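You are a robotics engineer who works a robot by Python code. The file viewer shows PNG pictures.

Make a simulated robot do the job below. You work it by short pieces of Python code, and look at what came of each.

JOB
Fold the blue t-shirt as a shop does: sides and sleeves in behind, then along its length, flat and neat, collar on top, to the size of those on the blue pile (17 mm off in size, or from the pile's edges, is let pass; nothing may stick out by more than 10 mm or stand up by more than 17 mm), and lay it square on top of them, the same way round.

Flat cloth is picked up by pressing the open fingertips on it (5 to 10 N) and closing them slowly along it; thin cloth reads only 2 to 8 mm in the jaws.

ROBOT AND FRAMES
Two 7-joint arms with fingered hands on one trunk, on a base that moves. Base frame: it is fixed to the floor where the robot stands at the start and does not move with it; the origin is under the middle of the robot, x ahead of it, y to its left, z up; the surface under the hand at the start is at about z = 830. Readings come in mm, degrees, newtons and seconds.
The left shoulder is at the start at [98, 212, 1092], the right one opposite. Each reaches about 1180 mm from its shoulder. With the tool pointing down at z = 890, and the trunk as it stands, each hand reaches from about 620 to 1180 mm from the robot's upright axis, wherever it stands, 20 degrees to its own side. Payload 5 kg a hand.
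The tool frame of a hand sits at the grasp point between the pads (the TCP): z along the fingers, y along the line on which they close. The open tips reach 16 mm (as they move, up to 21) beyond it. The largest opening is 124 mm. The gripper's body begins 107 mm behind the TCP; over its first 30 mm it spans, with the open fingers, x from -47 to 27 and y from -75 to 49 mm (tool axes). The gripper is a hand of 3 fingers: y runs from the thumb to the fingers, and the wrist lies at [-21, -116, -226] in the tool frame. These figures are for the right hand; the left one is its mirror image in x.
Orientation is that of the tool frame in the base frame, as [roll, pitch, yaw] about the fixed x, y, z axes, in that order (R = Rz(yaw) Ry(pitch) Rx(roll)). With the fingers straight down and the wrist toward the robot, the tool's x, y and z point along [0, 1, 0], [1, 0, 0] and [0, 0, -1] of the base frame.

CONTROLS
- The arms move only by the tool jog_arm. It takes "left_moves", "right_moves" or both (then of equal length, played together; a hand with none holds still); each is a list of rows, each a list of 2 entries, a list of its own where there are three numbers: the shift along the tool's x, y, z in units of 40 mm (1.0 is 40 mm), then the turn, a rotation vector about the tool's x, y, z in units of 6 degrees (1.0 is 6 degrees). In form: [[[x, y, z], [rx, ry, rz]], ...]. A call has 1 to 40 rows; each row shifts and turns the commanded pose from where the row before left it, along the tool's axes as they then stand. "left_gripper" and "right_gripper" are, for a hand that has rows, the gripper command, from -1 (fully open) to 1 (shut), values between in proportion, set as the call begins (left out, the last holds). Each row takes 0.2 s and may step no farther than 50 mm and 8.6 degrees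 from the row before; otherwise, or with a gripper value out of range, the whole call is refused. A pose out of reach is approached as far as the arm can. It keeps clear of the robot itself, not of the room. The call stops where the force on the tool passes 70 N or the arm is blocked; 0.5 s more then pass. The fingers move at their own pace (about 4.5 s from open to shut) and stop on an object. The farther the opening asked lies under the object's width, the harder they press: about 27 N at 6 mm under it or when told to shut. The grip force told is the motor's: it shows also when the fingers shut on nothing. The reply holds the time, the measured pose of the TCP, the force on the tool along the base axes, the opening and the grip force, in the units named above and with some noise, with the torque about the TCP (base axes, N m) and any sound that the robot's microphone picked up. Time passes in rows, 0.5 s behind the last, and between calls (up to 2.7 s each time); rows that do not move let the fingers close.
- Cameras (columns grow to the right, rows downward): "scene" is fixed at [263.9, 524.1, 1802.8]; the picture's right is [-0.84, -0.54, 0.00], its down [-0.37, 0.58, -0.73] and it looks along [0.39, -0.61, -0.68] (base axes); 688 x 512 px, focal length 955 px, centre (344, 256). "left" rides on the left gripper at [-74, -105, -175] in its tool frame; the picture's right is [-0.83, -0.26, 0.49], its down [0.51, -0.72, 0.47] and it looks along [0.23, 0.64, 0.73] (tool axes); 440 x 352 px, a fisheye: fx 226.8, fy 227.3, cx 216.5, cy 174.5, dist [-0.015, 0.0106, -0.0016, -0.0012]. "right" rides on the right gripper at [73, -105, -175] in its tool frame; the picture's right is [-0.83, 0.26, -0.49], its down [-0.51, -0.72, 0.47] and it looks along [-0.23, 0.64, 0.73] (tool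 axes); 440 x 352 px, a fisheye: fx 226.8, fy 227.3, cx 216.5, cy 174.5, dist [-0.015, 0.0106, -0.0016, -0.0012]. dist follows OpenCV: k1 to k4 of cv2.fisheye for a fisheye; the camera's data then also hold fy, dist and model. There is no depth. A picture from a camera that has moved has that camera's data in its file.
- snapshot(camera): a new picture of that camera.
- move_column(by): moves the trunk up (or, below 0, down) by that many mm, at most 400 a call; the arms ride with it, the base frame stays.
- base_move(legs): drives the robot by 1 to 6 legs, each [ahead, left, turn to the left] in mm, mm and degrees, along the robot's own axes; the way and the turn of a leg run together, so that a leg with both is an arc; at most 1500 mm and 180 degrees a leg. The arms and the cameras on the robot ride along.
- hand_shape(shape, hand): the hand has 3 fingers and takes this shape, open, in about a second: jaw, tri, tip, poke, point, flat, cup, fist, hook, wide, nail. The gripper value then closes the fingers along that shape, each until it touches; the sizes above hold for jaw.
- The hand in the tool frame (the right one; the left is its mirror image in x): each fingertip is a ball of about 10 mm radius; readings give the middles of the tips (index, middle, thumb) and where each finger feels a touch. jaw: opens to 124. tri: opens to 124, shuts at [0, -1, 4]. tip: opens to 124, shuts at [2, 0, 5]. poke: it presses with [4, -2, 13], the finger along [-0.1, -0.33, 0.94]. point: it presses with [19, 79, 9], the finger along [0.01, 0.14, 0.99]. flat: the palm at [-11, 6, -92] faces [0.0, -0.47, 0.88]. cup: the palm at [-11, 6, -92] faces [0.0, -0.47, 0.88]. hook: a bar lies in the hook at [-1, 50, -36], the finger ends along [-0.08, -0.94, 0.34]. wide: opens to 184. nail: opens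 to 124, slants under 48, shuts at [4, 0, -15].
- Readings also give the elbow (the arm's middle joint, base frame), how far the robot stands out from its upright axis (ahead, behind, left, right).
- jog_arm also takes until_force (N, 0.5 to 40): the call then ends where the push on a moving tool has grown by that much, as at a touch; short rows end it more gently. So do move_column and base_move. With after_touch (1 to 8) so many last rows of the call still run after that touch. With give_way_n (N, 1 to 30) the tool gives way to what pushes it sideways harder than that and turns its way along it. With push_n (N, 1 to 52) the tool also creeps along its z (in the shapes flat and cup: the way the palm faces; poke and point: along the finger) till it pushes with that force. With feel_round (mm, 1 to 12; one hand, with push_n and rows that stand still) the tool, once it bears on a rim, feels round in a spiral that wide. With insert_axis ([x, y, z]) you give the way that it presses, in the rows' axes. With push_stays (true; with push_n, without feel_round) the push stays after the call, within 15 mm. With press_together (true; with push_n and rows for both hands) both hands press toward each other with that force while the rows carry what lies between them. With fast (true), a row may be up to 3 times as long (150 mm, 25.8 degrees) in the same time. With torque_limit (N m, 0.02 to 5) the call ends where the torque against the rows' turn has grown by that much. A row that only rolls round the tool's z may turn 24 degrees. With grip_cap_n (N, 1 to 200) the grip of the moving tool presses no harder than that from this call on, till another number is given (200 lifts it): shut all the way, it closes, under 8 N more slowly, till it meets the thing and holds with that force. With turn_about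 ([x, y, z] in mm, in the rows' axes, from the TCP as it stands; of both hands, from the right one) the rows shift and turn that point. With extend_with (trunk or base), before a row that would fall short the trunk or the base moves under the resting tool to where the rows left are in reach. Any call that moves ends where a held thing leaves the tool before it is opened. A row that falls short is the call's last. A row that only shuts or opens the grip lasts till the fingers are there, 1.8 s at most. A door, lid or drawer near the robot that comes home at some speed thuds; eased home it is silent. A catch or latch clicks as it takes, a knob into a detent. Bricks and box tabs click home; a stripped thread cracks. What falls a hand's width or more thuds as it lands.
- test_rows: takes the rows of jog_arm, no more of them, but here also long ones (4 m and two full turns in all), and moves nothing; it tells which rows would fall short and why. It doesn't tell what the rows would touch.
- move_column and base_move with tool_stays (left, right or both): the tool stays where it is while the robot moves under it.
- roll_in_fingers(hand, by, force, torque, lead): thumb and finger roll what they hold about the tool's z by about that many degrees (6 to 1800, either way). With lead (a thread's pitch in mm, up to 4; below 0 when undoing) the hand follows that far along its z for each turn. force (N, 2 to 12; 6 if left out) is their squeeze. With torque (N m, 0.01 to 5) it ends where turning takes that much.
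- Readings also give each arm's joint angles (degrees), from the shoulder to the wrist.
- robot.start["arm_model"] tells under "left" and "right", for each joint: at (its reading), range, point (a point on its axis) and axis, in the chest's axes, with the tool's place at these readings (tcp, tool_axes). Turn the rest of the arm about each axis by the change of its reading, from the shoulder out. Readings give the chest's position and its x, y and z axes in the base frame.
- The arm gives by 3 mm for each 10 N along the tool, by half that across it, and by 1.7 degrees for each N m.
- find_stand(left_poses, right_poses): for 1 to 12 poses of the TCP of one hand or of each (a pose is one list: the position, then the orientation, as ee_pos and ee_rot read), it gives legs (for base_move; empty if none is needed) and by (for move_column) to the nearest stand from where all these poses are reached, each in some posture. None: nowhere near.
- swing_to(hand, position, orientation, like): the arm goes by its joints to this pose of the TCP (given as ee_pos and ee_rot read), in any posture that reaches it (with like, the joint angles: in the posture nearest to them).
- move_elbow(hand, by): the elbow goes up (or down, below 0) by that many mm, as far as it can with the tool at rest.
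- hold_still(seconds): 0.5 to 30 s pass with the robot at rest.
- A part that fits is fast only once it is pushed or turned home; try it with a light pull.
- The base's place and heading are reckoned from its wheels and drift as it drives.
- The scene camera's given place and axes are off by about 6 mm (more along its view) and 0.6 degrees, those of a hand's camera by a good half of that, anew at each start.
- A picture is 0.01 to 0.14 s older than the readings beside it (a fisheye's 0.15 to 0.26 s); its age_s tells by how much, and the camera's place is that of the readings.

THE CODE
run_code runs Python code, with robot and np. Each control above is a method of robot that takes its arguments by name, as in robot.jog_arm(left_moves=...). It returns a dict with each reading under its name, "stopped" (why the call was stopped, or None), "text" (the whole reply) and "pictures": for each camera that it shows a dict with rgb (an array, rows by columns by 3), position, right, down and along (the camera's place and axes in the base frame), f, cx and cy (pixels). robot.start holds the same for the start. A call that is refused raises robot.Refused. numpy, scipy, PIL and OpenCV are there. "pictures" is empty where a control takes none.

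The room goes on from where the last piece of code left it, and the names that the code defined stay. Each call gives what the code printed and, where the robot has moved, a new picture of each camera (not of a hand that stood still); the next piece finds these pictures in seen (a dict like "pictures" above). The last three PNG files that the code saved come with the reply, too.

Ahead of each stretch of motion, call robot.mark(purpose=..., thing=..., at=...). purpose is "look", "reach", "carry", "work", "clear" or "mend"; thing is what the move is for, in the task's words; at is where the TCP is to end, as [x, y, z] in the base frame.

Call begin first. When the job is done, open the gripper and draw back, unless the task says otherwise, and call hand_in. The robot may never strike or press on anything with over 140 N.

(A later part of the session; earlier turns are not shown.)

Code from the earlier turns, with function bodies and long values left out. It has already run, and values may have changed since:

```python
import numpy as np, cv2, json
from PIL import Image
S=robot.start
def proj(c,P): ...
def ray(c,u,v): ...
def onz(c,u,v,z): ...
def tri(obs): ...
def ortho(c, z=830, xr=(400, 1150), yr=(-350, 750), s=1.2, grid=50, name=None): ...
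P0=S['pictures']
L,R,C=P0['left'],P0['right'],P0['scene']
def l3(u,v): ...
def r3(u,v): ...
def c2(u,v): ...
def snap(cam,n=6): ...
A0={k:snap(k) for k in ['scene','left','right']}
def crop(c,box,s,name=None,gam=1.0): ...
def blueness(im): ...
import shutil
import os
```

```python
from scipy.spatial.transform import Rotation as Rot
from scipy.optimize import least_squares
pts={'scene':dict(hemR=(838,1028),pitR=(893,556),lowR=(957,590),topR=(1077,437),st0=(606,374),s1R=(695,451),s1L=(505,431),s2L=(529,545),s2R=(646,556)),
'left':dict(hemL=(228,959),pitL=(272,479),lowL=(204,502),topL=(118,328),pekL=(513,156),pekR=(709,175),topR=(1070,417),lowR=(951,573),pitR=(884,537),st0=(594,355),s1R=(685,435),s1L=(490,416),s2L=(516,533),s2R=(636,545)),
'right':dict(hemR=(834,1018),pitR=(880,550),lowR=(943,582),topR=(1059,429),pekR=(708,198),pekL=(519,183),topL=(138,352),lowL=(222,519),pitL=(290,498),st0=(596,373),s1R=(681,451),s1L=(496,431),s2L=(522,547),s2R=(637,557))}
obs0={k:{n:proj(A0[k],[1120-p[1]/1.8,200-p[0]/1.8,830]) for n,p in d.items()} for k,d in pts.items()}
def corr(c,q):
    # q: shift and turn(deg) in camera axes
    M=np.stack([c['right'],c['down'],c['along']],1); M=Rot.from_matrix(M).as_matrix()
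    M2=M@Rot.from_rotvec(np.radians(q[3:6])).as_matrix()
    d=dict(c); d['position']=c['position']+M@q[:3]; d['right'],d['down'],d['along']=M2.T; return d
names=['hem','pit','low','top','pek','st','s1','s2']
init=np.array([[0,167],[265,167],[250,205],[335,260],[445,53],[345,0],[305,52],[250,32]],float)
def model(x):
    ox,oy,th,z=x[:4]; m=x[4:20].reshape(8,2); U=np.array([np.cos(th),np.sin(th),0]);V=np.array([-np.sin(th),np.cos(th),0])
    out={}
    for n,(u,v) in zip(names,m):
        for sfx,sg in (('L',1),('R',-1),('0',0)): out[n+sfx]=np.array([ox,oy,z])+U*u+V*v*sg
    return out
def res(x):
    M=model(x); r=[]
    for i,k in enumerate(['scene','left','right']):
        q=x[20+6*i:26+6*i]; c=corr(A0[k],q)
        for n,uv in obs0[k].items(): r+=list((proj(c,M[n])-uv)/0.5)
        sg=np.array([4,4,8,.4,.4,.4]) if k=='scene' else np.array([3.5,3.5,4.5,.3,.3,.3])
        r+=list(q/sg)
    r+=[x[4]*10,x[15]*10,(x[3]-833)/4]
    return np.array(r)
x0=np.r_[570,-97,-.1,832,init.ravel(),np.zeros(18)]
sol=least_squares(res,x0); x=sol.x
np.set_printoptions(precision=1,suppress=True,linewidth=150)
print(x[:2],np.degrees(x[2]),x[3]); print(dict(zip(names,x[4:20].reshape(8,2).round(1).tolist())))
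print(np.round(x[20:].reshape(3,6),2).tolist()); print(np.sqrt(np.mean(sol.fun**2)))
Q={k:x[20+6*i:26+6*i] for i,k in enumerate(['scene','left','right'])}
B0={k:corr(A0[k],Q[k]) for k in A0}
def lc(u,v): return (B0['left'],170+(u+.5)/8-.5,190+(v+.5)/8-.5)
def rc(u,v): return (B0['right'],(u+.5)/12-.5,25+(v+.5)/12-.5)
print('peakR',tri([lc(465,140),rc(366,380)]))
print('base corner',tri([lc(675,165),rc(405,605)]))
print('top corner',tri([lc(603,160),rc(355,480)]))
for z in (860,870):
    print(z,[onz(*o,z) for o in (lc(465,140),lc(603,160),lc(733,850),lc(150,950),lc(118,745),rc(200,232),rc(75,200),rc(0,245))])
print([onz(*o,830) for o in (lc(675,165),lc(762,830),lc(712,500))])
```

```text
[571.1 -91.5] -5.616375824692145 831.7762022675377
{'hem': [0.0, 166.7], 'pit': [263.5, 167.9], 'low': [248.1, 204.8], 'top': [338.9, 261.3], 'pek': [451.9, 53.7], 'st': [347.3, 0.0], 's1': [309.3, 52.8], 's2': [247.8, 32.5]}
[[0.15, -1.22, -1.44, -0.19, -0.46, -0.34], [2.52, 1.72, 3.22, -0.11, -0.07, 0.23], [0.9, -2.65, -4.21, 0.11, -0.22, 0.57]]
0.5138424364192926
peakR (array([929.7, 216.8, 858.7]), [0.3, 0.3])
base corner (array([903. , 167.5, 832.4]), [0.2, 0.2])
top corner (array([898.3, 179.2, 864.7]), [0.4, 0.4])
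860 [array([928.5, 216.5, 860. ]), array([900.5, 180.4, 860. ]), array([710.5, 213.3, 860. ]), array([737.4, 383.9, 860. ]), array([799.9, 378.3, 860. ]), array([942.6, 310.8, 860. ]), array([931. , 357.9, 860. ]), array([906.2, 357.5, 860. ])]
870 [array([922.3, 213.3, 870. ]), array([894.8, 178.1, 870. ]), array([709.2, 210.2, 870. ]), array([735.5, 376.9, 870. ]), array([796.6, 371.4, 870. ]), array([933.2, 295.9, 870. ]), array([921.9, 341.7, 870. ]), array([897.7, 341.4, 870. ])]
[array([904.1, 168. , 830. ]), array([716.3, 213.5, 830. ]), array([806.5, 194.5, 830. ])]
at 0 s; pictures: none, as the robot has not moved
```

```python
from scipy.spatial.transform import Slerp
TH=x[2]; O=np.array([x[0],x[1],0.]); U=np.array([np.cos(TH),np.sin(TH),0]); V=np.array([-np.sin(TH),np.cos(TH),0]); Z=np.array([0,0,1.])
def SP(u,v,z): return O+U*u+V*v+Z*z
def toS(P): d=np.asarray(P)-O; return np.array([d@U,d@V,d[2]])
def Rof(rpy): return Rot.from_euler('xyz',rpy,degrees=True).as_matrix()
def rpyof(R): return Rot.from_matrix(R).as_euler('xyz',degrees=True)
def Rdown(ydir):
    y=np.asarray(ydir,float); y=y/np.linalg.norm(y); z=-Z; return np.stack([np.cross(y,z),y,z],1)
def rot(ax,deg): return Rot.from_rotvec(np.asarray(ax,float)/np.linalg.norm(ax)*np.radians(deg)).as_matrix()
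last=S
CMD={h:(np.array(S[h+'_ee_pos'],float),Rof(S[h+'_ee_rot'])) for h in ('left','right')}
def meas(h,r=None):
    r=r or last; return np.array(r[h+'_ee_pos'],float),Rof(r[h+'_ee_rot'])
def rows(start,poses):
    p,R=start; out=[]
    for q,Rq in poses:
        out.append([(R.T@(q-p)/40).tolist(),(np.degrees(Rot.from_matrix(R.T@Rq).as_rotvec())/6).tolist()]); p,R=q,Rq
    return out
def ease(t): return 0.5*(t*t*(3-2*t))+0.5*t
def seg(a,b,n,via=None,e=ease):
    sl=Slerp([0,1],Rot.from_matrix([a[1],b[1]])); out=[]
    for i in range(1,n+1):
        t=float(np.clip(e(i/n),0,1))
        p=a[0]+(b[0]-a[0])*t if via is None else (1-t)**2*a[0]+2*t*(1-t)*np.asarray(via)+t*t*b[0]
        out.append((p,sl(t).as_matrix()))
    return out
lin=lambda t:t
def gcmd(w): return float(np.clip(1-2*w/124,-1,1))
def show(r):
    print('t',r['time_s'],'stopped',r['stopped'])
    for h in ('left','right'):
        p,R=meas(h,r)
        print(h,'uvz',toS(p),'dcmd',p-CMD[h][0],'rpy',np.array(r[h+'_ee_rot']),'F',r[h+'_wrist_force'],'w',r[h+'_grip_width'],'gf',r[h+'_finger_force'])
        print('   tips',r[h+'_fingertips'],'q',r[h+'_joint angles'])
def go(left=None,right=None,resync=False,quiet=False,**kw):
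    global last
    a={}
    if left is not None: a['left_moves']=rows(CMD['left'],left)
    if right is not None: a['right_moves']=rows(CMD['right'],right)
    r=robot.jog_arm(**a,**kw); last=r
    for h,ps in (('left',left),('right',right)):
        if ps is not None: CMD[h]=ps[-1]
    if not quiet: show(r)
    if r['stopped'] or resync:
        for h,ps in (('left',left),('right',right)):
            if ps is not None: CMD[h]=meas(h)
    return r
def test(left=None,right=None):
    a={}
    if left is not None: a['left_moves']=rows(CMD['left'],left)
    if right is not None: a['right_moves']=rows(CMD['right'],right)
    r=robot.test_rows(**a); print(r['text']); return r
RR=Rdown(V); RL=Rdown(-V)
uN,uF=22,405
def pair(v,z,tilt=0): 
    T=rot(U,tilt); return (SP(uN,v,z),T@RL),(SP(uF,v,z),T@RR)
seq=[pair(-89,900),pair(-89,846),pair(0,940),pair(90,1040),pair(-89,850,30),pair(-89,920,10),pair(89,900),pair(89,846),pair(-80,1030),pair(89,850,-30)]
test([s[0] for s in seq],[s[1] for s in seq])
print(rot(U,30)@(-Z), V)
```

```text
right hand would fall short: row 1, 2, 3, 4, 5, 6, 7, 8, 9, 10 (row 1: joint 7 at its end (1 is at the shoulder); short by 219.0 mm and 53.0 degrees; the last pose is in reach with the trunk moved by -50.0 mm; with extend_with the robot looks for a place from which the rows are in reach)
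left fingertips at the last pose, as now bent (base frame): [[586.0, -68.0, 882.0], [611.0, -70.0, 881.0], [607.0, 56.0, 813.0]]
right fingertips at the last pose, as now bent (base frame): [[980.0, 18.0, 811.0], [1005.0, 16.0, 810.0], [977.0, -106.0, 884.0]]
[ 0.   0.5 -0.9] [0.1 1.  0. ]
at 0 s; pictures: scene
```

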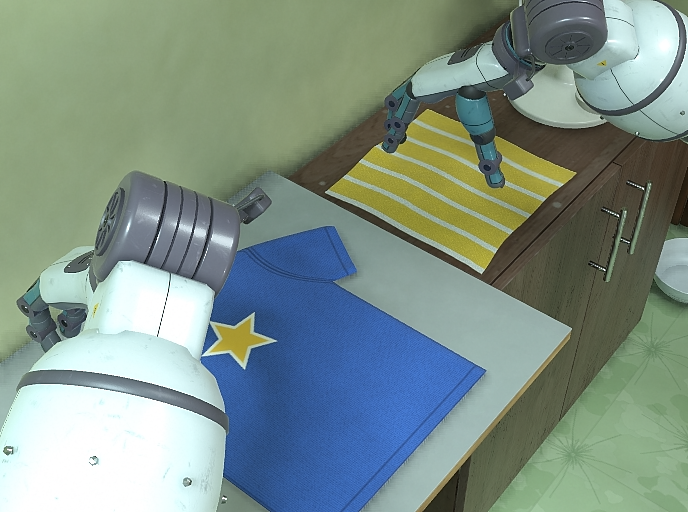

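```python
AM=S['arm_model']
def chest(r=None):
    r=r or last; return np.array(r['chest position'],float),Rot.from_matrix(np.array(r['chest axes'],float).T).as_matrix()
def fk(h,q,ch=None,full=False):
    m=AM[h]; R=np.eye(3); t=np.zeros(3); pts=[]; axs=[]
    for i in range(7):
        p=np.array(m['point'][i]); a=np.array(m['axis'][i]); a=a/np.linalg.norm(a)
        pts.append(R@p+t); axs.append(R@a)
        Ri=Rot.from_rotvec(a*np.radians(q[i]-m['at'][i])).as_matrix()
        t=R@(p-Ri@p)+t; R=R@Ri
    cp,cR=ch or chest()
    T=Rot.from_matrix(np.array(m['tool_axes']).T).as_matrix()
    P=cp+cR@(R@np.array(m['tcp'])+t); RT=cR@R@T
    if full: return P,RT,np.array([cp+cR@p for p in pts]),np.array([cR@a for a in axs])
    return P,RT
def ik(h,pose,q0,ch=None,w=0.02,elbow_z=None,it=60):
    q=np.array(q0,float); rg=np.array(AM[h]['range'])
    for _ in range(it):
        P,R,pts,axs=fk(h,q,ch,True)
        e=np.r_[pose[0]-P,300*Rot.from_matrix(pose[1]@R.T).as_rotvec()]
        J=np.vstack([np.cross(axs,P-pts).T,300*axs.T])
        if elbow_z is not None:
            Je=np.cross(axs,pts[3]-pts)[:,2].copy(); Je[3:]=0
            J=np.vstack([J,0.1*Je]); e=np.r_[e,0.1*(elbow_z-pts[3][2])]
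        dq=np.degrees(J.T@np.linalg.solve(J@J.T+25*np.eye(len(e)),e))
        mx=np.abs(dq).max()
        if mx>10: dq*=10/mx
        q=q+dq
        if mx<.01: break
    P,R,pts,axs=fk(h,q,ch,True)
    return q,np.linalg.norm(pose[0]-P),pts
for h in ('left','right'):
    P,R,pts,axs=fk(h,S[h+'_joint angles'],full=True); print(P,rpyof(R),pts[3],pts[5])
def follow(h,poses,q0=None,ch=None,ez=None,start=None):
    q=np.array(q0 if q0 is not None else last[h+'_joint angles']); cur=start or fk(h,q,ch); rg=np.array(AM[h]['range'])
    for ps in poses:
        for s_ in seg(cur,ps,8,e=lin): q,err,pts=ik(h,s_,q,ch,elbow_z=ez,it=25)
        cur=ps
        print(h,toS(ps[0]),'q',q.round(0),'err %.0f'%err,'elbow',pts[3].round(0),'OUT' if ((q<rg[:,0])|(q>rg[:,1])).any() else '')
    return q
follow('left',[s[0] for s in seq]); follow('right',[s[1] for s in seq])
q=np.array(S['right_joint angles']); q2=q.copy(); q2[4]+=180; q2[5]*=-1; q2[6]+=180
print(fk('right',q2)[0]); follow('right',[s[1] for s in seq],q2)
```

```text
[ 759.3  151.  1124.1] [-179.9    0.3   90.2] [ 454.9  525.4 1158.5] [ 644.   173.3 1349.8]
[ 684.4 -343.3 1067.7] [-179.7    0.5   90.2] [ 335.5 -622.3 1021.6] [ 569.6 -363.  1293.9]
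left [ 22. -89. 900.] q [114.  21. -73. 109.  90. -69. -10.] err 0 elbow [ 549.  353. 1011.] 
left [ 22. -89. 846.] q [111.  22. -76. 109.  87. -66. -12.] err 0 elbow [541. 358. 981.] 
left [ 22.   0. 940.] q [116.  31. -69. 113.  97. -72. -15.] err 0 elbow [ 522.  428. 1028.] 
left [  22.   90. 1040.] q [121.  38. -61. 112. 109. -80. -19.] err 0 elbow [ 493.  483. 1075.] 
left [ 22. -89. 850.] q [123.   8. -86.  99.  89. -87.  -5.] err 0 elbow [ 576.  244. 1072.] 
left [ 22. -89. 920.] q [120.  17. -75. 106.  92. -77.  -7.] err 0 elbow [ 564.  317. 1055.] 
left [ 22.  89. 900.] q [111.  41. -67. 116. 100. -72. -24.] err 0 elbow [ 470.  502. 1006.] 
left [ 22.  89. 846.] q [107.  42. -70. 116.  96. -69. -26.] err 0 elbow [461. 505. 981.] 
left [  22.  -80. 1030.] q [124.  20. -67. 106. 100. -75.  -9.] err 0 elbow [ 559.  345. 1087.] 
left [ 22.  89. 850.] q [ 86.  47. -54. 115. 115. -54. -49.] err 0 elbow [377. 545. 888.] 
right [405. -89. 900.] q [ 114.   22.  -44.   41.  -94.   95. -249.] err 0 elbow [ 545. -371. 1024.] OUT
right [405. -89. 846.] q [ 110.   23.  -45.   41.  -94.   92. -251.] err 0 elbow [ 540. -372.  997.] OUT
right [405.   0. 940.] q [ 117.   16.  -45.   40.  -95.   94. -244.] err 0 elbow [ 563. -321. 1048.] OUT
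right [ 405.   90. 1040.] q [ 128.    6.  -46.   26.  -95.   95. -243.] err 0 elbow [ 575. -232. 1138.] OUT
right [405. -89. 850.] q [ 105.   23.  -29.   33.  -78.   92. -263.] err 0 elbow [ 527. -379.  959.] OUT
right [405. -89. 920.] q [ 113.   23.  -39.   40.  -88.   95. -251.] err 0 elbow [ 541. -379. 1017.] OUT
right [405.  89. 900.] q [ 116.    9.  -47.   36.  -97.   88. -243.] err 0 elbow [ 572. -264. 1036.] OUT
right [405.  89. 846.] q [ 113.   10.  -47.   36.  -97.   86. -245.] err 0 elbow [ 567. -265. 1008.] OUT
right [ 405.  -80. 1030.] q [ 125.   19.  -44.   34.  -94.  101. -247.] err 0 elbow [ 559. -344. 1108.] OUT
right [405.  89. 850.] q [ 123.   -5.  -62.   15. -111.   91. -246.] err 3 elbow [ 572. -140. 1086.] OUT
[ 684.3 -343.4 1067.7]
right [405. -89. 900.] q [114.  22. -44.  41.  86. -95. -69.] err 0 elbow [ 545. -371. 1024.] 
right [405. -89. 846.] q [110.  23. -45.  41.  86. -92. -71.] err 0 elbow [ 540. -372.  997.] 
right [405.   0. 940.] q [117.  16. -45.  40.  85. -94. -64.] err 0 elbow [ 563. -321. 1048.] 
right [ 405.   90. 1040.] q [128.   6. -46.  25.  85. -95. -63.] err 0 elbow [ 575. -232. 1138.] 
right [405. -89. 850.] q [105.  23. -29.  33. 102. -92. -83.] err 0 elbow [ 527. -379.  959.] 
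right [405. -89. 920.] q [113.  23. -39.  40.  92. -95. -71.] err 0 elbow [ 541. -379. 1018.] 
right [405.  89. 900.] q [116.   9. -47.  36.  83. -88. -63.] err 0 elbow [ 572. -264. 1037.] 
right [405.  89. 846.] q [113.  10. -47.  36.  83. -86. -65.] err 0 elbow [ 567. -265. 1008.] 
right [ 405.  -80. 1030.] q [ 125.   19.  -44.   34.   86. -101.  -67.] err 0 elbow [ 559. -344. 1109.] 
right [405.  89. 850.] q [123.  -5. -62.  15.  69. -91. -66.] err 3 elbow [ 572. -139. 1087.]
at 0 s; pictures: none, as the robot has not moved
```

```python
q0=np.array(S['right_joint angles'])
def chk(target,qg):
    qg,err,_=ik('right',target,qg)
    a=fk('right',q0)[0]; b=target[0]; dev=[];xs=[];zs=[]
    for t in np.linspace(0,1,41):
        P,R=fk('right',q0+(qg-q0)*t); s=np.clip((P-a)@(b-a)/((b-a)@(b-a)),0,1)
        dev.append(np.linalg.norm(P-a-s*(b-a))); xs.append(toS(P)[0]); zs.append(P[2])
    print(b,qg.round(0),'err %.0f dev %.0f umax %.0f zmin %.0f zmax %.0f'%(err,max(dev),max(xs),min(zs),max(zs)))
    return qg
qa=np.array([110,40,-40,80,86,-95,-40.])
for p in [SP(405,-89,920),SP(300,-100,1000),SP(250,-120,1050),SP(200,-150,1100),SP(150,-150,1100),SP(150,-150,1200)]:
    chk((p,RR),qa)
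print(toS(fk('right',q0)[0]), 'wall u', toS([1075,-140,830]))
qg=chk((SP(250,-120,1050),RR),qa)
for t in np.linspace(0,1,11):
    P,R,pts,_=fk('right',q0+(qg-q0)*t,full=True); print(P,R[:,2].round(1),pts[5])
```

```text
[ 965.4 -219.7  920. ] [116.  22. -45.  41.  87. -96. -69.] err 0 dev 465 umax 602 zmin 920 zmax 1444
[ 859.9 -220.4 1000. ] [ 111.   34.  -41.   70.   93. -100.  -50.] err 0 dev 443 umax 505 zmin 1000 zmax 1470
[ 808.2 -235.4 1050. ] [ 111.   38.  -38.   79.   97. -103.  -43.] err 0 dev 441 umax 462 zmin 1050 zmax 1492
[ 755.5 -260.3 1100. ] [ 112.   42.  -35.   85.  102. -107.  -38.] err 0 dev 420 umax 423 zmin 1068 zmax 1516
[ 705.7 -255.5 1100. ] [ 109.   45.  -33.   94.  105. -106.  -33.] err 0 dev 420 umax 382 zmin 1068 zmax 1513
[ 705.7 -255.5 1200. ] [ 120.   41.  -33.   86.  106. -112.  -29.] err 0 dev 383 umax 387 zmin 1068 zmax 1568
[ 137.4 -239.5 1067.7] wall u [506.2   1.  830. ]
[ 808.2 -235.4 1050. ] [ 111.   38.  -38.   79.   97. -103.  -43.] err 0 dev 441 umax 462 zmin 1050 zmax 1492
[ 684.4 -343.3 1067.7] [-0. -0. -1.] [ 569.6 -363.  1293.9]
[ 690.3 -216.1 1114.9] [-0.1  0.5 -0.9] [ 596.  -367.6 1296.2]
[ 678.9 -134.4 1223.2] [-0.2  0.9 -0.4] [ 622.2 -371.  1297.4]
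[ 688.4 -129.5 1358. ] [-0.3  0.9  0.2] [ 648.2 -373.3 1297.7]
[ 743.6 -194.8 1463.1] [-0.2  0.6  0.8] [ 673.9 -374.4 1296.9]
[ 839.  -289.8 1490.4] [0.2 0.1 1. ] [ 699.3 -374.2 1295.3]
[ 940.4 -362.5 1426.7] [ 0.6 -0.3  0.8] [ 724.3 -372.6 1292.8]
[1002.8 -378.3 1300.5] [ 0.9 -0.5  0.2] [ 748.7 -369.7 1289.5]
[ 995.7 -338.2 1166.4] [ 0.8 -0.4 -0.4] [ 772.6 -365.3 1285.5]
[ 920.2 -275.6 1075.5] [ 0.5 -0.1 -0.9] [ 795.7 -359.7 1280.8]
[ 808.2 -235.4 1050. ] [-0. -0. -1.] [ 818.1 -352.6 1275.6]
at 0 s; pictures: none, as the robot has not moved
```

```python
Rr=B0['right']; Cc=B0['scene']
print('towel corners',tri([(Rr,292,331),(Cc,576,173)]))
zs=tri([(Rr,292,331),(Cc,576,173)])[0][2]
fb=onz(Rr,337,303,zs+20); print('fan base',fb, onz(Cc,560,92,zs+20))
for z in (900,950,1000,1050): print(z,onz(Rr,385,305,z),onz(Rr,365,305,z))
def jpath(qa,qb,n=21):
    return [fk('right',qa+(qb-qa)*t,full=True) for t in np.linspace(0,1,n)]
def devi(path):
    a=path[0][0];b=path[-1][0]; out=[]
    for P,*_ in path:
        s=np.clip((P-a)@(b-a)/((b-a)@(b-a)),0,1); out.append(np.linalg.norm(P-a-s*(b-a)))
    return max(out)
from scipy.optimize import minimize
tgt=(SP(330,-95,960),RR)
qg,err,_=ik('right',tgt,np.array([114,26,-42,55,88,-96,-60.]),elbow_z=1030); print(qg,err)
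def cost(qm):
    p1=jpath(q0,qm,9);p2=jpath(qm,qg,9); Pp=np.array([p[0] for p in p1+p2])
    L=np.linalg.norm(np.diff(Pp,axis=0),axis=1).sum()
    um=max(toS(p)[0] for p in Pp); zm=min(min(p[2][3][2]-60,p[2][5][2]-60,p[0][2]) for p in p1+p2)
    return L+3*max(0,um-400)+5*max(0,950-zm)+.01*np.sum((qm-(q0+qg)/2)**2)+3*abs(qm[5]+8)
o=minimize(cost,(q0+qg)/2,method='Powell',options=dict(maxfev=1500)); qm=o.x
print(qm,o.fun,devi(jpath(q0,qm)),devi(jpath(qm,qg)))
for P,R,pts,_ in jpath(q0,qm,6)+jpath(qm,qg,6): print(P,R[:,2].round(1),'wrist',pts[5],'elbow',pts[3])
```

```text
towel corners (array([ 636.4, -759.7,  793.8]), [1.1, 1.1])
fan base [ 750.8 -944.8  813.8] [ 750.4 -940.5  813.8]
900 [  761.4 -1182.7   900. ] [ 736.8 -989.5  900. ]
950 [  735.1 -1050.7   950. ] [ 714.1 -885.3  950. ]
1000 [ 708.7 -918.6 1000. ] [ 691.3 -781.1 1000. ]
1050 [ 682.4 -786.5 1050. ] [ 668.5 -676.9 1050. ]
[114.1  34.5 -52.5  64.4  98.7 -92.8 -55.1] 2.0451214983313535e-05
[110.6  69.2 -76.9 119.8  48.6  -8.  -73.3] 1080.5525917265932 288.0624700268317 86.74803419677602
[ 684.4 -343.3 1067.7] [-0. -0. -1.] wrist [ 569.6 -363.  1293.9] elbow [ 335.5 -622.3 1021.6]
[ 625.2 -183.4 1060.3] [-0.3  0.5 -0.8] wrist [ 588.  -345.7 1252.6] elbow [ 329.5 -626.8 1028.1]
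[ 574.6  -90.6 1138.2] [-0.5  0.8 -0.2] wrist [ 601.4 -334.  1207.1] elbow [ 322.5 -631.4 1033.9]
[ 623.2  -82.1 1222.8] [-0.3  0.8  0.6] wrist [ 609.3 -327.8 1158.5] elbow [ 314.6 -636.2 1038.8]
[ 745.7 -129.9 1196.4] [0.5 0.5 0.7] wrist [ 611.3 -327.  1107.9] elbow [ 305.8 -641.1 1043. ]
[ 816.1 -188.3 1029.8] [1.  0.2 0.1] wrist [ 607.2 -331.  1056.2] elbow [ 295.9 -646.1 1046.6]
[ 816.1 -188.3 1029.8] [1.  0.2 0.1] wrist [ 607.2 -331.  1056.2] elbow [ 295.9 -646.1 1046.6]
[ 902.4 -239.  1008.2] [ 1.  -0.1 -0.1] wrist [ 680.5 -333.  1089.7] elbow [ 345.8 -618.8 1039.3]
[ 947.1 -270.   982.4] [ 0.9 -0.2 -0.4] wrist [ 745.9 -334.9 1124. ] elbow [ 392.2 -585.9 1034. ]
[ 954.3 -273.3  959.3] [ 0.6 -0.2 -0.7] wrist [ 803.7 -336.8 1154.3] elbow [ 434.4 -547.9 1030.7]
[ 931.8 -251.7  949.3] [ 0.3 -0.1 -0.9] wrist [ 854.8 -337.7 1176. ] elbow [ 471.9 -505.4 1029.4]
[ 890.2 -218.3  960. ] [-0. -0. -1.] wrist [ 900.1 -335.6 1185.6] elbow [ 504.2 -459.  1030. ]
at 0 s; pictures: none, as the robot has not moved
```

```python
# faster fk
def rv(a,t):
    K=np.array([[0,-a[2],a[1]],[a[2],0,-a[0]],[-a[1],a[0],0]]); return np.eye(3)+np.sin(t)*K+(1-np.cos(t))*K@K
AMc={h:dict(p=np.array(m['point']),a=np.array(m['axis'])/np.linalg.norm(m['axis'],axis=1)[:,None],at=np.array(m['at']),tcp=np.array(m['tcp']),T=Rot.from_matrix(np.array(m['tool_axes']).T).as_matrix()) for h,m in AM.items()}
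def fk(h,q,ch=None,full=False):
    m=AMc[h]; R=np.eye(3); t=np.zeros(3); pts=[]; axs=[]
    for i in range(7):
        p=m['p'][i]; a=m['a'][i]; pts.append(R@p+t); axs.append(R@a)
        Ri=rv(a,np.radians(q[i]-m['at'][i])); t=R@(p-Ri@p)+t; R=R@Ri
    cp,cR=ch or chest()
    P=cp+cR@(R@m['tcp']+t); RT=cR@R@m['T']
    if full: return P,RT,cp+np.array(pts)@cR.T,np.array(axs)@cR.T
    return P,RT
CH=chest()
def jpath(qa,qb,n=21): return [fk('right',qa+(qb-qa)*t,CH,full=True) for t in np.linspace(0,1,n)]
def cost(qm):
    p1=jpath(q0,qm,9);p2=jpath(qm,qg,9); Pp=np.array([p[0] for p in p1+p2])
    L=np.linalg.norm(np.diff(Pp,axis=0),axis=1).sum()
    um=max(toS(p)[0] for p in Pp); zm=min(min(p[2][3][2]-50,p[2][5][2]-50,p[0][2]) for p in p1+p2)
    return L+3*max(0,um-410)+5*max(0,955-zm)+.02*np.sum((qm-(q0+qg)/2)**2)+8*max(0,devi(p1)-165)+8*max(0,devi(p2)-165)+8*max(0,14-abs(qm[5]))+8*max(0,Pp[:,1].max()+130)+8*max(0,qm[3]-135)
best=[]
for j5,j6 in ((-60,15),(-20,15),(0,-15),(40,-15),(-90,-15),(80,15)):
    qi=(q0+qg)/2; qi[4]=j5; qi[5]=j6; qi[0]-=10; qi[3]+=20
    o=minimize(cost,qi,method='Nelder-Mead',options=dict(maxfev=1200,initial_simplex=np.vstack([qi,qi+12*np.eye(7)]))); best.append((o.fun,o.x))
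    print(o.x,round(o.fun),round(devi(jpath(q0,o.x))),round(devi(jpath(o.x,qg))))
qm=min(best,key=lambda a:a[0])[1]
for P,R,pts,_ in jpath(q0,qm,6)+jpath(qm,qg,6): print(P,R[:,2].round(1),'wrist',pts[5],'elbow',pts[3])
```

```text
[113.7  67.7 -76.3  90.8 -17.2  14.  -72.6] 1533 168 161
[115.7  81.8 -87.2 105.1  11.   13.6 -48.1] 1398 165 165
[ 105.7   90.6  -84.7  132.8   28.2   18.1 -125.7] 1321 160 167
[ 91.4  90.6 -58.2 135.   35.   16.3 -79.4] 1285 168 167
[ 112.    88.7  -84.8  116.2   -4.   -28.3 -142.2] 1419 165 165
[107.4  91.4 -79.9 133.3  29.2  21.1 -68.8] 1234 166 165
[ 684.4 -343.3 1067.7] [-0. -0. -1.] wrist [ 569.6 -363.  1293.9] elbow [ 335.5 -622.3 1021.6]
[ 608.5 -233.5 1029.1] [-0.3  0.4 -0.9] wrist [ 566.5 -359.4 1246.2] elbow [ 298.5 -643.9 1037.8]
[ 529.6 -156.9 1051.9] [-0.5  0.7 -0.4] wrist [ 556.6 -366.2 1194. ] elbow [ 258.4 -661.9 1052.9]
[ 513.7 -129.4 1111.9] [-0.4  0.9  0.2] wrist [ 537.9 -381.1 1140.2] elbow [ 215.6 -675.9 1066.8]
[ 570.9 -159.  1136.8] [0.2 0.8 0.6] wrist [ 509.4 -400.9 1087.5] elbow [ 170.1 -685.6 1079.3]
[ 637.5 -232.2 1069.7] [0.8 0.4 0.4] wrist [ 470.9 -421.9 1038.1] elbow [ 122.6 -690.6 1090.5]
[ 637.5 -232.2 1069.7] [0.8 0.4 0.4] wrist [ 470.9 -421.9 1038.1] elbow [ 122.6 -690.6 1090.5]
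[ 804.2 -309.9 1058. ] [1.  0.  0.2] wrist [ 577.9 -425.8 1067.3] elbow [ 212.8 -676.6 1066.8]
[ 911.2 -361.9 1027. ] [ 1.  -0.2 -0.2] wrist [ 675.4 -417.5 1104.7] elbow [ 299.3 -644.8 1048.6]
[ 955.7 -360.   982.9] [ 0.8 -0.3 -0.6] wrist [ 761.4 -399.9 1142.2] elbow [ 378.8 -596.5 1036.4]
[ 943.7 -301.8  952.2] [ 0.4 -0.2 -0.9] wrist [ 836.  -373.3 1171.4] elbow [ 448.  -533.7 1030.3]
[ 890.2 -218.3  960. ] [-0. -0. -1.] wrist [ 900.1 -335.6 1185.6] elbow [ 504.2 -459.  1030. ]
at 0 s; pictures: none, as the robot has not moved
```

```python
def ikpos(h,P,q,ez,it=40):
    q=np.array(q,float)
    for _ in range(it):
        p,R,pts,axs=fk(h,q,CH,True)
        J=np.cross(axs[:4],p-pts[:4]).T; Je=np.cross(axs[:4],pts[3]-pts[:4])[:,2]; Je[3]=0
        J=np.vstack([J,.3*Je]); e=np.r_[P-p,.3*(ez-pts[3][2])]
        dq=np.degrees(J.T@np.linalg.solve(J@J.T+25*np.eye(4),e)); q[:4]+=dq*min(1,8/max(np.abs(dq).max(),1e-9))
        if np.abs(dq).max()<.01: break
    return q
tgt=(SP(385,-89,915),RR)
qg,err,_=ik('right',tgt,np.array([114,26,-42,55,88,-96,-60.]),elbow_z=1025); print(qg,err)
pA=CMD['right'][0]
def flip_path(via,n=40,sh=0.0):
    q=q0.copy(); out=[];qs=[]
    for i in range(1,n+1):
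        t=i/n; q[4:]=q0[4:]+(qg[4:]-q0[4:])*t
        P=(1-t)**2*pA+2*t*(1-t)*np.array(via)+t*t*tgt[0]
        q=ikpos('right',P,q,1022); out.append(fk('right',q,CH)); qs.append(q.copy())
    out[-1]=tgt
    return out,np.array(qs)
fp,qs=flip_path([760,-130,1250])
for i in range(3,40,4):
    P,R,pts,_=fk('right',qs[i],CH,True); print(P,R[:,2].round(1),'wrist',pts[5],'elbow',pts[3],qs[i].round(0))
rw=np.array(rows(CMD['right'],fp)); print(np.linalg.norm(rw[:,0],axis=1).max()*40,(np.linalg.norm(rw[:,1],axis=1)*6).round(1))
```

```text
[114.1  26.7 -49.7  48.7  92.5 -93.3 -64.7] 2.0419783229335167e-05
[ 700.4 -303.7 1099.5] [-0.   0.5 -0.9] wrist [ 593.7 -435.7 1289. ] elbow [ 304.4 -638.8 1022. ] [  99.   65.  -30.  111.  -91.   83. -132.]
[ 718.8 -270.  1120.3] [-0.1  0.9 -0.5] wrist [ 627.4 -477.7 1235.4] elbow [ 279.5 -650.  1022. ] [  96.   69.  -34.  106.  -71.   63. -125.]
[ 739.5 -242.4 1130.8] [-0.1  1.  -0. ] wrist [ 644.5 -476.8 1158.4] elbow [ 263.2 -656.4 1022. ] [  95.   71.  -44.  106.  -51.   43. -117.]
[ 762.4 -220.8 1131. ] [0.1 0.9 0.4] wrist [ 637.3 -438.4 1089.2] elbow [ 258.6 -658.1 1022. ] [  95.   72.  -54.  110.  -30.   24. -110.]
[ 787.4 -205.3 1120.8] [0.4 0.7 0.6] wrist [ 614.6 -379.6 1053.9] elbow [ 268.6 -654.4 1022. ] [  98.   71.  -63.  117.  -10.    4. -102.]
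[ 814.7 -195.7 1100.3] [0.7 0.4 0.6] wrist [ 597.  -321.2 1059.8] elbow [ 295.2 -643.2 1022. ] [102.  68. -67. 122.  11. -15. -95.]
[ 844.1 -192.2 1069.5] [0.9 0.1 0.3] wrist [ 604.8 -274.8 1095.3] elbow [ 338.1 -620.8 1022. ] [106.  63. -66. 122.  31. -35. -87.]
[ 875.7 -194.7 1028.3] [ 1.  -0.1 -0.1] wrist [ 655.  -244.9 1144.5] elbow [ 394.8 -581.8 1022. ] [109.  54. -63. 114.  52. -54. -80.]
[ 909.5 -203.2  976.8] [ 0.7 -0.2 -0.6] wrist [ 769.8 -244.9 1185.3] elbow [ 460.9 -517.3 1022. ] [112.  43. -58.  94.  72. -74. -72.]
[ 945.5 -217.7  915. ] [ 0.  0. -1.] wrist [ 955.  -338.6 1138.7] elbow [ 532.5 -402.3 1022. ] [114.  27. -49.  49.  93. -93. -65.]
19.294525771811134 [ 7.3  7.4  7.5  7.6  7.6  7.7  7.7  7.8  7.8  7.8  7.9  7.9  8.   8.   8.   8.   8.   8.   7.9  7.8  7.7  7.6  7.5  7.4  7.3  7.2  7.2  7.2  7.3
  7.4  7.6  7.9  8.3  8.8  9.3 10.  10.9 12.1 13.8 16.6]
at 0 s; pictures: none, as the robot has not moved
```

```python
def resample(start,poses,step_mm=30,step_deg=7.5,n=None):
    P=[start]+list(poses)
    d=[0]+[max(np.linalg.norm(b[0]-a[0])/step_mm,np.degrees(Rot.from_matrix(a[1].T@b[1]).magnitude())/step_deg,1e-6) for a,b in zip(P[:-1],P[1:])]
    s=np.cumsum(d); n=n or int(np.ceil(s[-1])); sl=Slerp(s,Rot.from_matrix([p[1] for p in P])); X=np.array([p[0] for p in P])
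    ts=np.clip(np.linspace(0,s[-1],n+1)[1:],0,s[-1])
    return [(np.array([np.interp(t,s,X[:,k]) for k in range(3)]),sl(t).as_matrix()) for t in ts]
tgt=(SP(350,-92,940),RR)
qg,err,_=ik('right',tgt,np.array([114,26,-42,55,88,-96,-60.]),elbow_z=1022)
fpf,qs=flip_path([770,-170,1190],n=160)
fp=resample(CMD['right'],fpf,step_deg=8.4); print(len(fp))
rw=np.array(rows(CMD['right'],fp)); print((np.linalg.norm(rw[:,0],axis=1)*40).round(0),(np.linalg.norm(rw[:,1],axis=1)*6).sum())
lt=(SP(22,-20,950),rot(Z,12)@RL)
lp=seg(CMD['left'],lt,len(fp),e=lambda t:t**1.8*(1+.6*(1-t)))
r=test(lp[:40],fp[:40]); print({k:v for k,v in r.items() if k not in('pictures','text')})
```

```text
40
[13. 12. 11. 11. 10. 10.  9.  9.  8.  8.  8.  8.  7.  7.  7.  7.  7.  7.  7.  8.  8.  8.  9.  9. 10. 10. 11. 11. 11. 11. 11. 11. 11. 11. 10. 10. 10.
  9.  9.  8.] 332.66821694614885
every row is in reach
left fingertips at the last pose, as now bent (base frame): [[590.0, -185.0, 946.0], [615.0, -182.0, 945.0], [583.0, -42.0, 948.0]]
right fingertips at the last pose, as now bent (base frame): [[909.0, -146.0, 936.0], [934.0, -147.0, 935.0], [904.0, -289.0, 938.0]]
{'stopped': None, 'every row is in reach': '', 'left fingertips at the last pose, as now bent (base frame)': [[590.0, -185.0, 946.0], [615.0, -182.0, 945.0], [583.0, -42.0, 948.0]], 'right fingertips at the last pose, as now bent (base frame)': [[909.0, -146.0, 936.0], [934.0, -147.0, 935.0], [904.0, -289.0, 938.0]]}
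at 0 s; pictures: scene
```

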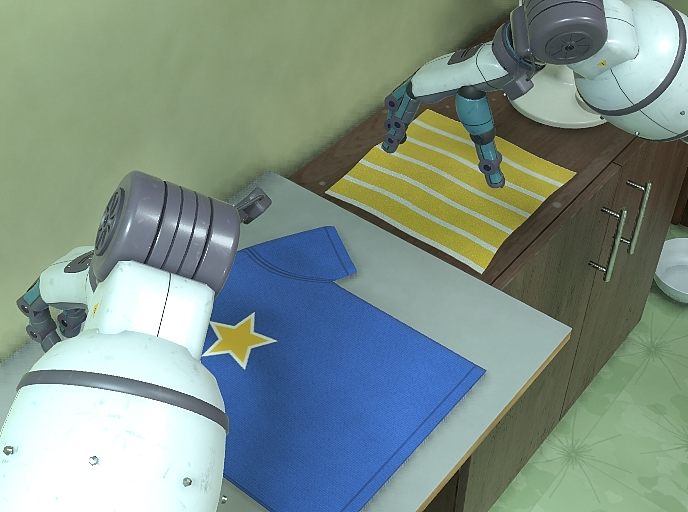

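```python
def segd(a,b,c,d):
    t=np.linspace(0,1,15)[:,None]; A=a+(b-a)*t; B=c+(d-c)*t
    return np.linalg.norm(A[:,None]-B[None],axis=2).min()
ql=np.array(S['left_joint angles']); qr=q0.copy()
for i in range(40):
    ql,_,pl=ik('left',lp[i],ql,CH,it=20)
    j=np.argmin([np.linalg.norm(f[0]-fp[i][0]) for f in fpf]); _,_,pr,_=fk('right',qs[j],CH,True)
    if i%3==0: print(i,lp[i][0],'hand-forearm %.0f hand-hand %.0f'%(segd(lp[i][0],pl[5],pr[3],pr[5]),segd(lp[i][0],pl[5],pr[5],fp[i][0])),pr[5])
```

```text
0 [ 759.4  151.2 1123.4] hand-forearm 566 hand-hand 492 [ 576.  -389.3 1296.1]
3 [ 755.6  145.2 1119.6] hand-forearm 617 hand-hand 457 [ 602.8 -449.7 1275.7]
6 [ 748.8  134.5 1112.5] hand-forearm 638 hand-hand 421 [ 626.4 -485.2 1229.9]
9 [ 739.5  120.  1103. ] hand-forearm 626 hand-hand 386 [ 639.9 -495.1 1164.9]
12 [ 728.4  102.4 1091.5] hand-forearm 588 hand-hand 354 [ 637.7 -478.7 1105.7]
15 [ 715.6   82.4 1078.4] hand-forearm 534 hand-hand 324 [ 623.6 -443.2 1060.8]
18 [ 701.6   60.4 1064. ] hand-forearm 469 hand-hand 299 [ 604.  -397.8 1039.4]
21 [ 686.7   36.9 1048.6] hand-forearm 398 hand-hand 281 [ 587.1 -348.6 1044.4]
24 [ 671.    12.3 1032.4] hand-forearm 330 hand-hand 265 [ 585.4 -304.1 1074.7]
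27 [ 655.   -13.  1015.9] hand-forearm 283 hand-hand 246 [ 610.2 -272.  1119.9]
30 [638.7 -38.6 999.1] hand-forearm 270 hand-hand 247 [ 660.9 -257.3 1162.5]
33 [622.5 -64.1 982.4] hand-forearm 300 hand-hand 276 [ 739.6 -261.4 1193.9]
36 [606.5 -89.2 966. ] hand-forearm 334 hand-hand 313 [ 829.4 -286.1 1198.4]
39 [ 591.  -113.6  950. ] hand-forearm 319 hand-hand 336 [ 920.3 -334.6 1165.6]
at 0 s; pictures: none, as the robot has not moved
```

```python
robot.mark(purpose="reach",thing="blue t-shirt, right fold line at shoulder and hem",at=SP(uF,-89,846).tolist())
r=go(lp,fp,left_gripper=gcmd(46),right_gripper=gcmd(46))
print(r['text'])
```

```text
t 6.1 stopped stopped in row 29 (right hand): the arm was blocked; the commanded pose is now the measured one
left uvz [  79.5   97.8 1024.2] dcmd [ 68.8 111.7  74.2] rpy [179.8  -0.1  41.7] F [0.0, 0.0, -0.4] w 45.0 gf 0.1
   tips [[-7.7, 32.8, 5.3], [15.1, 33.3, 4.9], [-0.3, -33.9, 4.4]] q [123.3, 40.3, -66.3, 117.8, 80.6, -77.8, 29.0]
right uvz [ 271.2  -91.1 1054.1] dcmd [-78.3   8.6 114.1] rpy [-71.5  45.5 -75.2] F [-2.8, 0.4, -1.3] w 45.0 gf 0.0
   tips [[7.9, 32.6, 5.1], [-15.3, 33.2, 5.1], [-0.2, -34.3, 4.4]] q [68.2, 28.8, -8.5, 123.2, -137.5, 66.4, 53.5]
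time_s: 6.1
left_ee_pos: [659.8, -1.9, 1024.2]
left_ee_rot: [179.8, -0.1, 41.7]
left_wrist_force: [0.0, 0.0, -0.4]
left_torque: [-0.04, -0.02, 0.0]
left_grip_width: 45.0
left_finger_force: 0.1
left_shape: jaw
left_fingertips: [[-7.7, 32.8, 5.3], [15.1, 33.3, 4.9], [-0.3, -33.9, 4.4]]
left_joint angles: [123.3, 40.3, -66.3, 117.8, 80.6, -77.8, 29.0]
left_elbow: [483.9, 496.0, 1089.9]
right_ee_pos: [832.1, -208.7, 1054.1]
right_ee_rot: [-71.5, 45.5, -75.2]
right_wrist_force: [-2.8, 0.4, -1.3]
right_torque: [0.03, -0.26, -0.17]
right_grip_width: 45.0
right_finger_force: 0.0
right_shape: jaw
right_fingertips: [[7.9, 32.6, 5.1], [-15.3, 33.2, 5.1], [-0.2, -34.3, 4.4]]
right_joint angles: [68.2, 28.8, -8.5, 123.2, -137.5, 66.4, 53.5]
right_elbow: [354.0, -438.1, 756.1]
left joints allow a turn about the tool's z of: [190.0, -160.0]
right joints allow a turn about the tool's z of: [160.0, -140.0]
the right forearm leant on something, up to 21 N
trunk travel left (down, up): [-282.0, 282.0]
robot x, y, heading: [-1.1, -2.1, -0.1]
stands out: [860.0, 300.0, 580.0, 520.0]
chest position: [80.3, 0.5, 1104.6]
chest axes: [[0.8115, -0.0002, -0.5844], [0.0, 1.0, -0.0005], [0.5844, 0.0004, 0.8115]]
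stops so far: 1
stopped in row 29 (right hand): the arm was blocked; the commanded pose is now the measured one
at 6 s; pictures: scene, right, left
```

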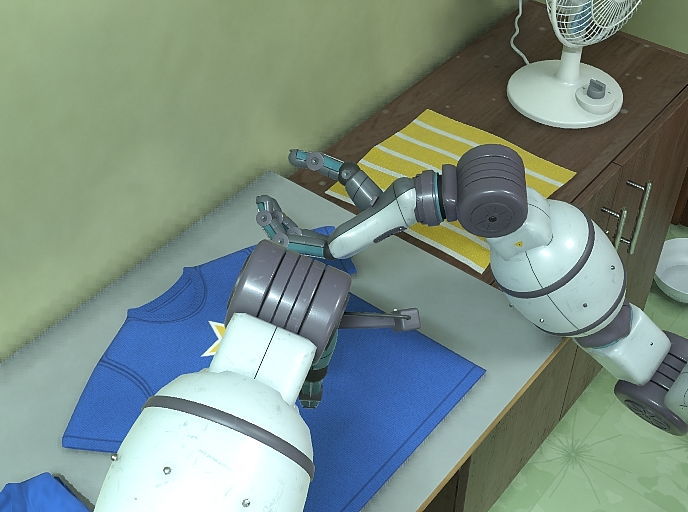

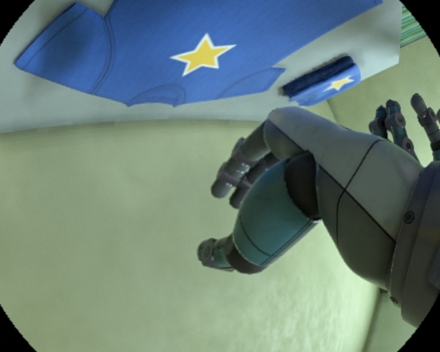

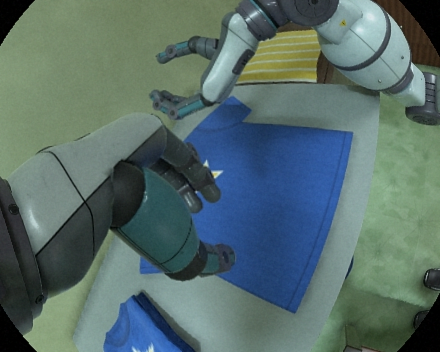

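```python
CH=chest()
qn=np.array(last['right_joint angles'])
def table_d(P):
    s=toS(P); lo=np.array([-53,-314,800]); hi=np.array([505,620,830]); return np.linalg.norm(np.maximum(0,np.maximum(lo-s,s-hi)))
def arm_clear(pts):
    return min(table_d(pts[3]+(pts[5]-pts[3])*t) for t in np.linspace(0,1,15))
P,R,pts,_=fk('right',qn,CH,True); print(P,pts[3],pts[5],arm_clear(pts))
cur=meas('right'); q=qn.copy()
for ez in (800,850,900,950,1000,1050):
    q,err,pts=ik('right',cur,q,CH,elbow_z=ez); print(q.round(0),pts[3],round(arm_clear(pts)))
qe=q
for name,qa in (('now',qn),('raised',qe)):
  for tg in [(SP(350,-92,940),RR),(SP(300,-92,980),RR)]:
    qg,err,_=ik('right',tg,np.array([114,26,-42,55,88,-96,-60.]),CH,elbow_z=1040)
    pth=jpath(qa,qg); print(name,qg.round(0),'dev',round(devi(pth)),'umax',round(max(toS(p[0])[0] for p in pth)),'zmin',round(min(p[0][2] for p in pth)),[round(arm_clear(p[2])) for p in pth[::3]])
```

```text
[ 832.1 -208.6 1053.8] [ 352.8 -437.2  756.2] [ 592.9 -284.6 1095.7] 69.22893694495474
[  71.   38.  -16.  123. -137.   59.   62.] [ 343.4 -499.9  800. ] 97
[  75.   47.  -24.  123. -137.   53.   70.] [ 335.9 -548.6  850. ] 135
[  81.   53.  -34.  123. -138.   47.   78.] [ 330.5 -582.9  900. ] 170
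[  88.   59.  -44.  123. -140.   42.   86.] [ 326.6 -607.1  950. ] 201
[  99.   63.  -58.  123. -144.   38.   95.] [ 324.  -623.3 1000. ] 227
[ 112.   66.  -74.  123. -149.   34.  105.] [ 322.3 -632.3 1050. ] 249
now [116.  33. -57.  59. 101. -90. -59.] dev 248 umax 531 zmin 921 [69, 47, 45, 64, 95, 138, 184]
now [115.  38. -55.  71. 102. -91. -51.] dev 241 umax 491 zmin 967 [69, 53, 56, 79, 111, 152, 196]
raised [116.  33. -57.  59. 101. -90. -59.] dev 289 umax 524 zmin 929 [249, 255, 258, 256, 248, 234, 221]
raised [115.  38. -55.  71. 102. -91. -51.] dev 265 umax 487 zmin 968 [249, 257, 263, 264, 259, 248, 233]
at 6 s; pictures: none, as the robot has not moved
```

```python
robot.mark(purpose="mend",thing="right elbow, off the table's corner",at=last['right_ee_pos'])
r=robot.move_elbow(hand='right',by=290); last=r
print(r['text'])
```

```text
time_s: 9.1
left_ee_pos: [661.5, -2.0, 1023.1]
left_ee_rot: [179.9, -0.1, 41.6]
left_wrist_force: [0.4, 0.6, -0.3]
left_torque: [-0.13, 0.06, -0.06]
left_grip_width: 45.0
left_finger_force: 0.0
left_shape: jaw
left_fingertips: [[-7.7, 32.8, 5.3], [15.1, 33.3, 4.9], [-0.3, -33.9, 4.4]]
left_joint angles: [123.3, 40.3, -66.4, 117.7, 80.6, -77.8, 28.9]
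left_elbow: [483.9, 496.0, 1089.9]
right_ee_pos: [833.4, -209.6, 1051.8]
right_ee_rot: [-72.0, 45.7, -75.8]
right_wrist_force: [-2.6, 0.6, -1.4]
right_torque: [0.02, -0.26, -0.2]
right_grip_width: 45.0
right_finger_force: 0.1
right_shape: jaw
right_fingertips: [[7.9, 32.6, 5.1], [-15.3, 33.2, 5.1], [-0.2, -34.3, 4.4]]
right_joint angles: [110.4, 65.2, -71.6, 123.2, -147.6, 34.9, 103.5]
right_elbow: [324.0, -632.0, 1041.9]
the right forearm leant on something, up to 14 N
trunk travel left (down, up): [-282.0, 282.0]
robot x, y, heading: [-1.2, -2.1, -0.1]
stands out: [860.0, 300.0, 580.0, 720.0]
chest position: [81.1, -0.1, 1104.7]
chest axes: [[0.8108, 0.0001, -0.5853], [0.0, 1.0, 0.0001], [0.5853, 0.0, 0.8108]]
stops so far: 1
at 9 s; pictures: scene
```

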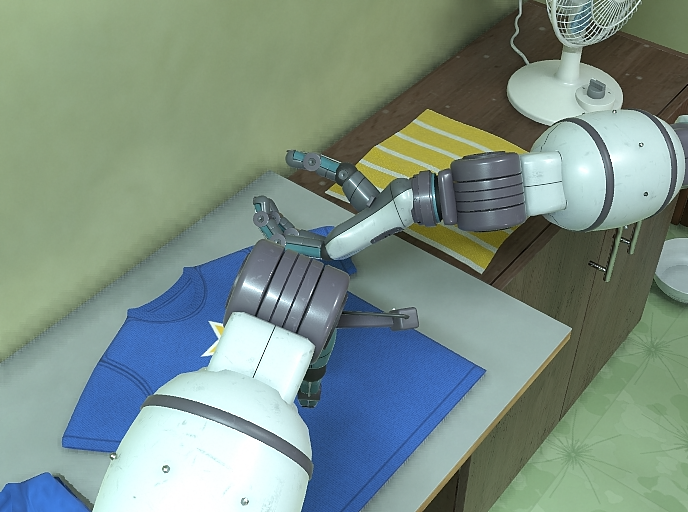

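```python
CMD={h:meas(h) for h in CMD}; CH=chest()
A1={k:snap(k) for k in ['scene','left','right']}
B1={k:corr(A1[k],Q[k]) for k in A1}
ims=[ortho(B1[k],z=861,xr=(660,1000),yr=(120,440),s=1.6) for k in B1]+[ortho(B0[k],z=861,xr=(660,1000),yr=(120,440),s=1.6) for k in ('left','right')]
ims.append(ims[0]*0)
Image.fromarray(np.vstack([np.hstack(ims[:3]),np.hstack(ims[3:])])).save('a.png')
def drift(h,poses,every=3):
    q=np.array(last[h+'_joint angles']); ch=chest()
    for i,ps in enumerate(poses):
        q,err,pts=ik(h,ps,q,ch,it=15)
        if i%every==0 or i==len(poses)-1: print(h,i,q.round(0),'err %.0f'%err,'elbow',pts[3].round(0),'clear %.0f'%arm_clear(pts))
rt=(SP(uF,-89,872),RR); lt=(SP(uN,-89,872),RL)
rp=seg(CMD['right'],rt,20,via=SP(380,-89,1020)); lp=seg(CMD['left'],lt,20,via=SP(25,-80,960))
drift('right',rp); drift('left',lp,6)
rw=np.array(rows(CMD['right'],rp)); print((np.linalg.norm(rw[:,0],axis=1)*40).max(),(np.linalg.norm(rw[:,1],axis=1)*6).max())
r=test(lp,rp)
```

```text
right 0 [ 112.   64.  -72.  122. -144.   37.  103.] err 0 elbow [ 331. -628. 1046.] clear 251
right 3 [ 116.   60.  -73.  117. -130.   44.  104.] err 0 elbow [ 361. -611. 1059.] clear 271
right 6 [ 120.   55.  -73.  107. -115.   52.  105.] err 0 elbow [ 399. -585. 1072.] clear 285
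right 9 [ 122.   49.  -73.   94. -100.   60.  107.] err 0 elbow [ 438. -549. 1079.] clear 286
right 12 [122.  42. -72.  78. -87.  68. 109.] err 0 elbow [ 475. -507. 1076.] clear 269
right 15 [121.  35. -72.  62. -78.  76. 109.] err 0 elbow [ 507. -460. 1067.] clear 244
right 18 [120.  29. -71.  46. -72.  83. 109.] err 0 elbow [ 532. -412. 1059.] clear 229
right 19 [120.  27. -71.  41. -71.  85. 108.] err 0 elbow [ 538. -398. 1057.] clear 227
left 0 [123.  39. -67. 118.  81. -77.  28.] err 0 elbow [ 488.  490. 1088.] clear 273
left 6 [120.  32. -69. 117.  80. -74.  22.] err 0 elbow [ 522.  434. 1066.] clear 241
left 12 [116.  25. -72. 114.  83. -69.   7.] err 0 elbow [ 542.  380. 1029.] clear 200
left 18 [112.  22. -74. 110.  88. -68.  -9.] err 0 elbow [544. 357. 997.] clear 168
left 19 [112.  22. -74. 109.  88. -68. -11.] err 0 elbow [544. 355. 994.] clear 165
14.472563330947292 6.905912013062579
every row is in reach
left fingertips at the last pose, as now bent (base frame): [[573.0, -215.0, 867.0], [596.0, -217.0, 867.0], [588.0, -149.0, 868.0]]
right fingertips at the last pose, as now bent (base frame): [[960.0, -187.0, 867.0], [983.0, -189.0, 867.0], [962.0, -254.0, 868.0]]
at 9 s; pictures: scene, a.png
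```

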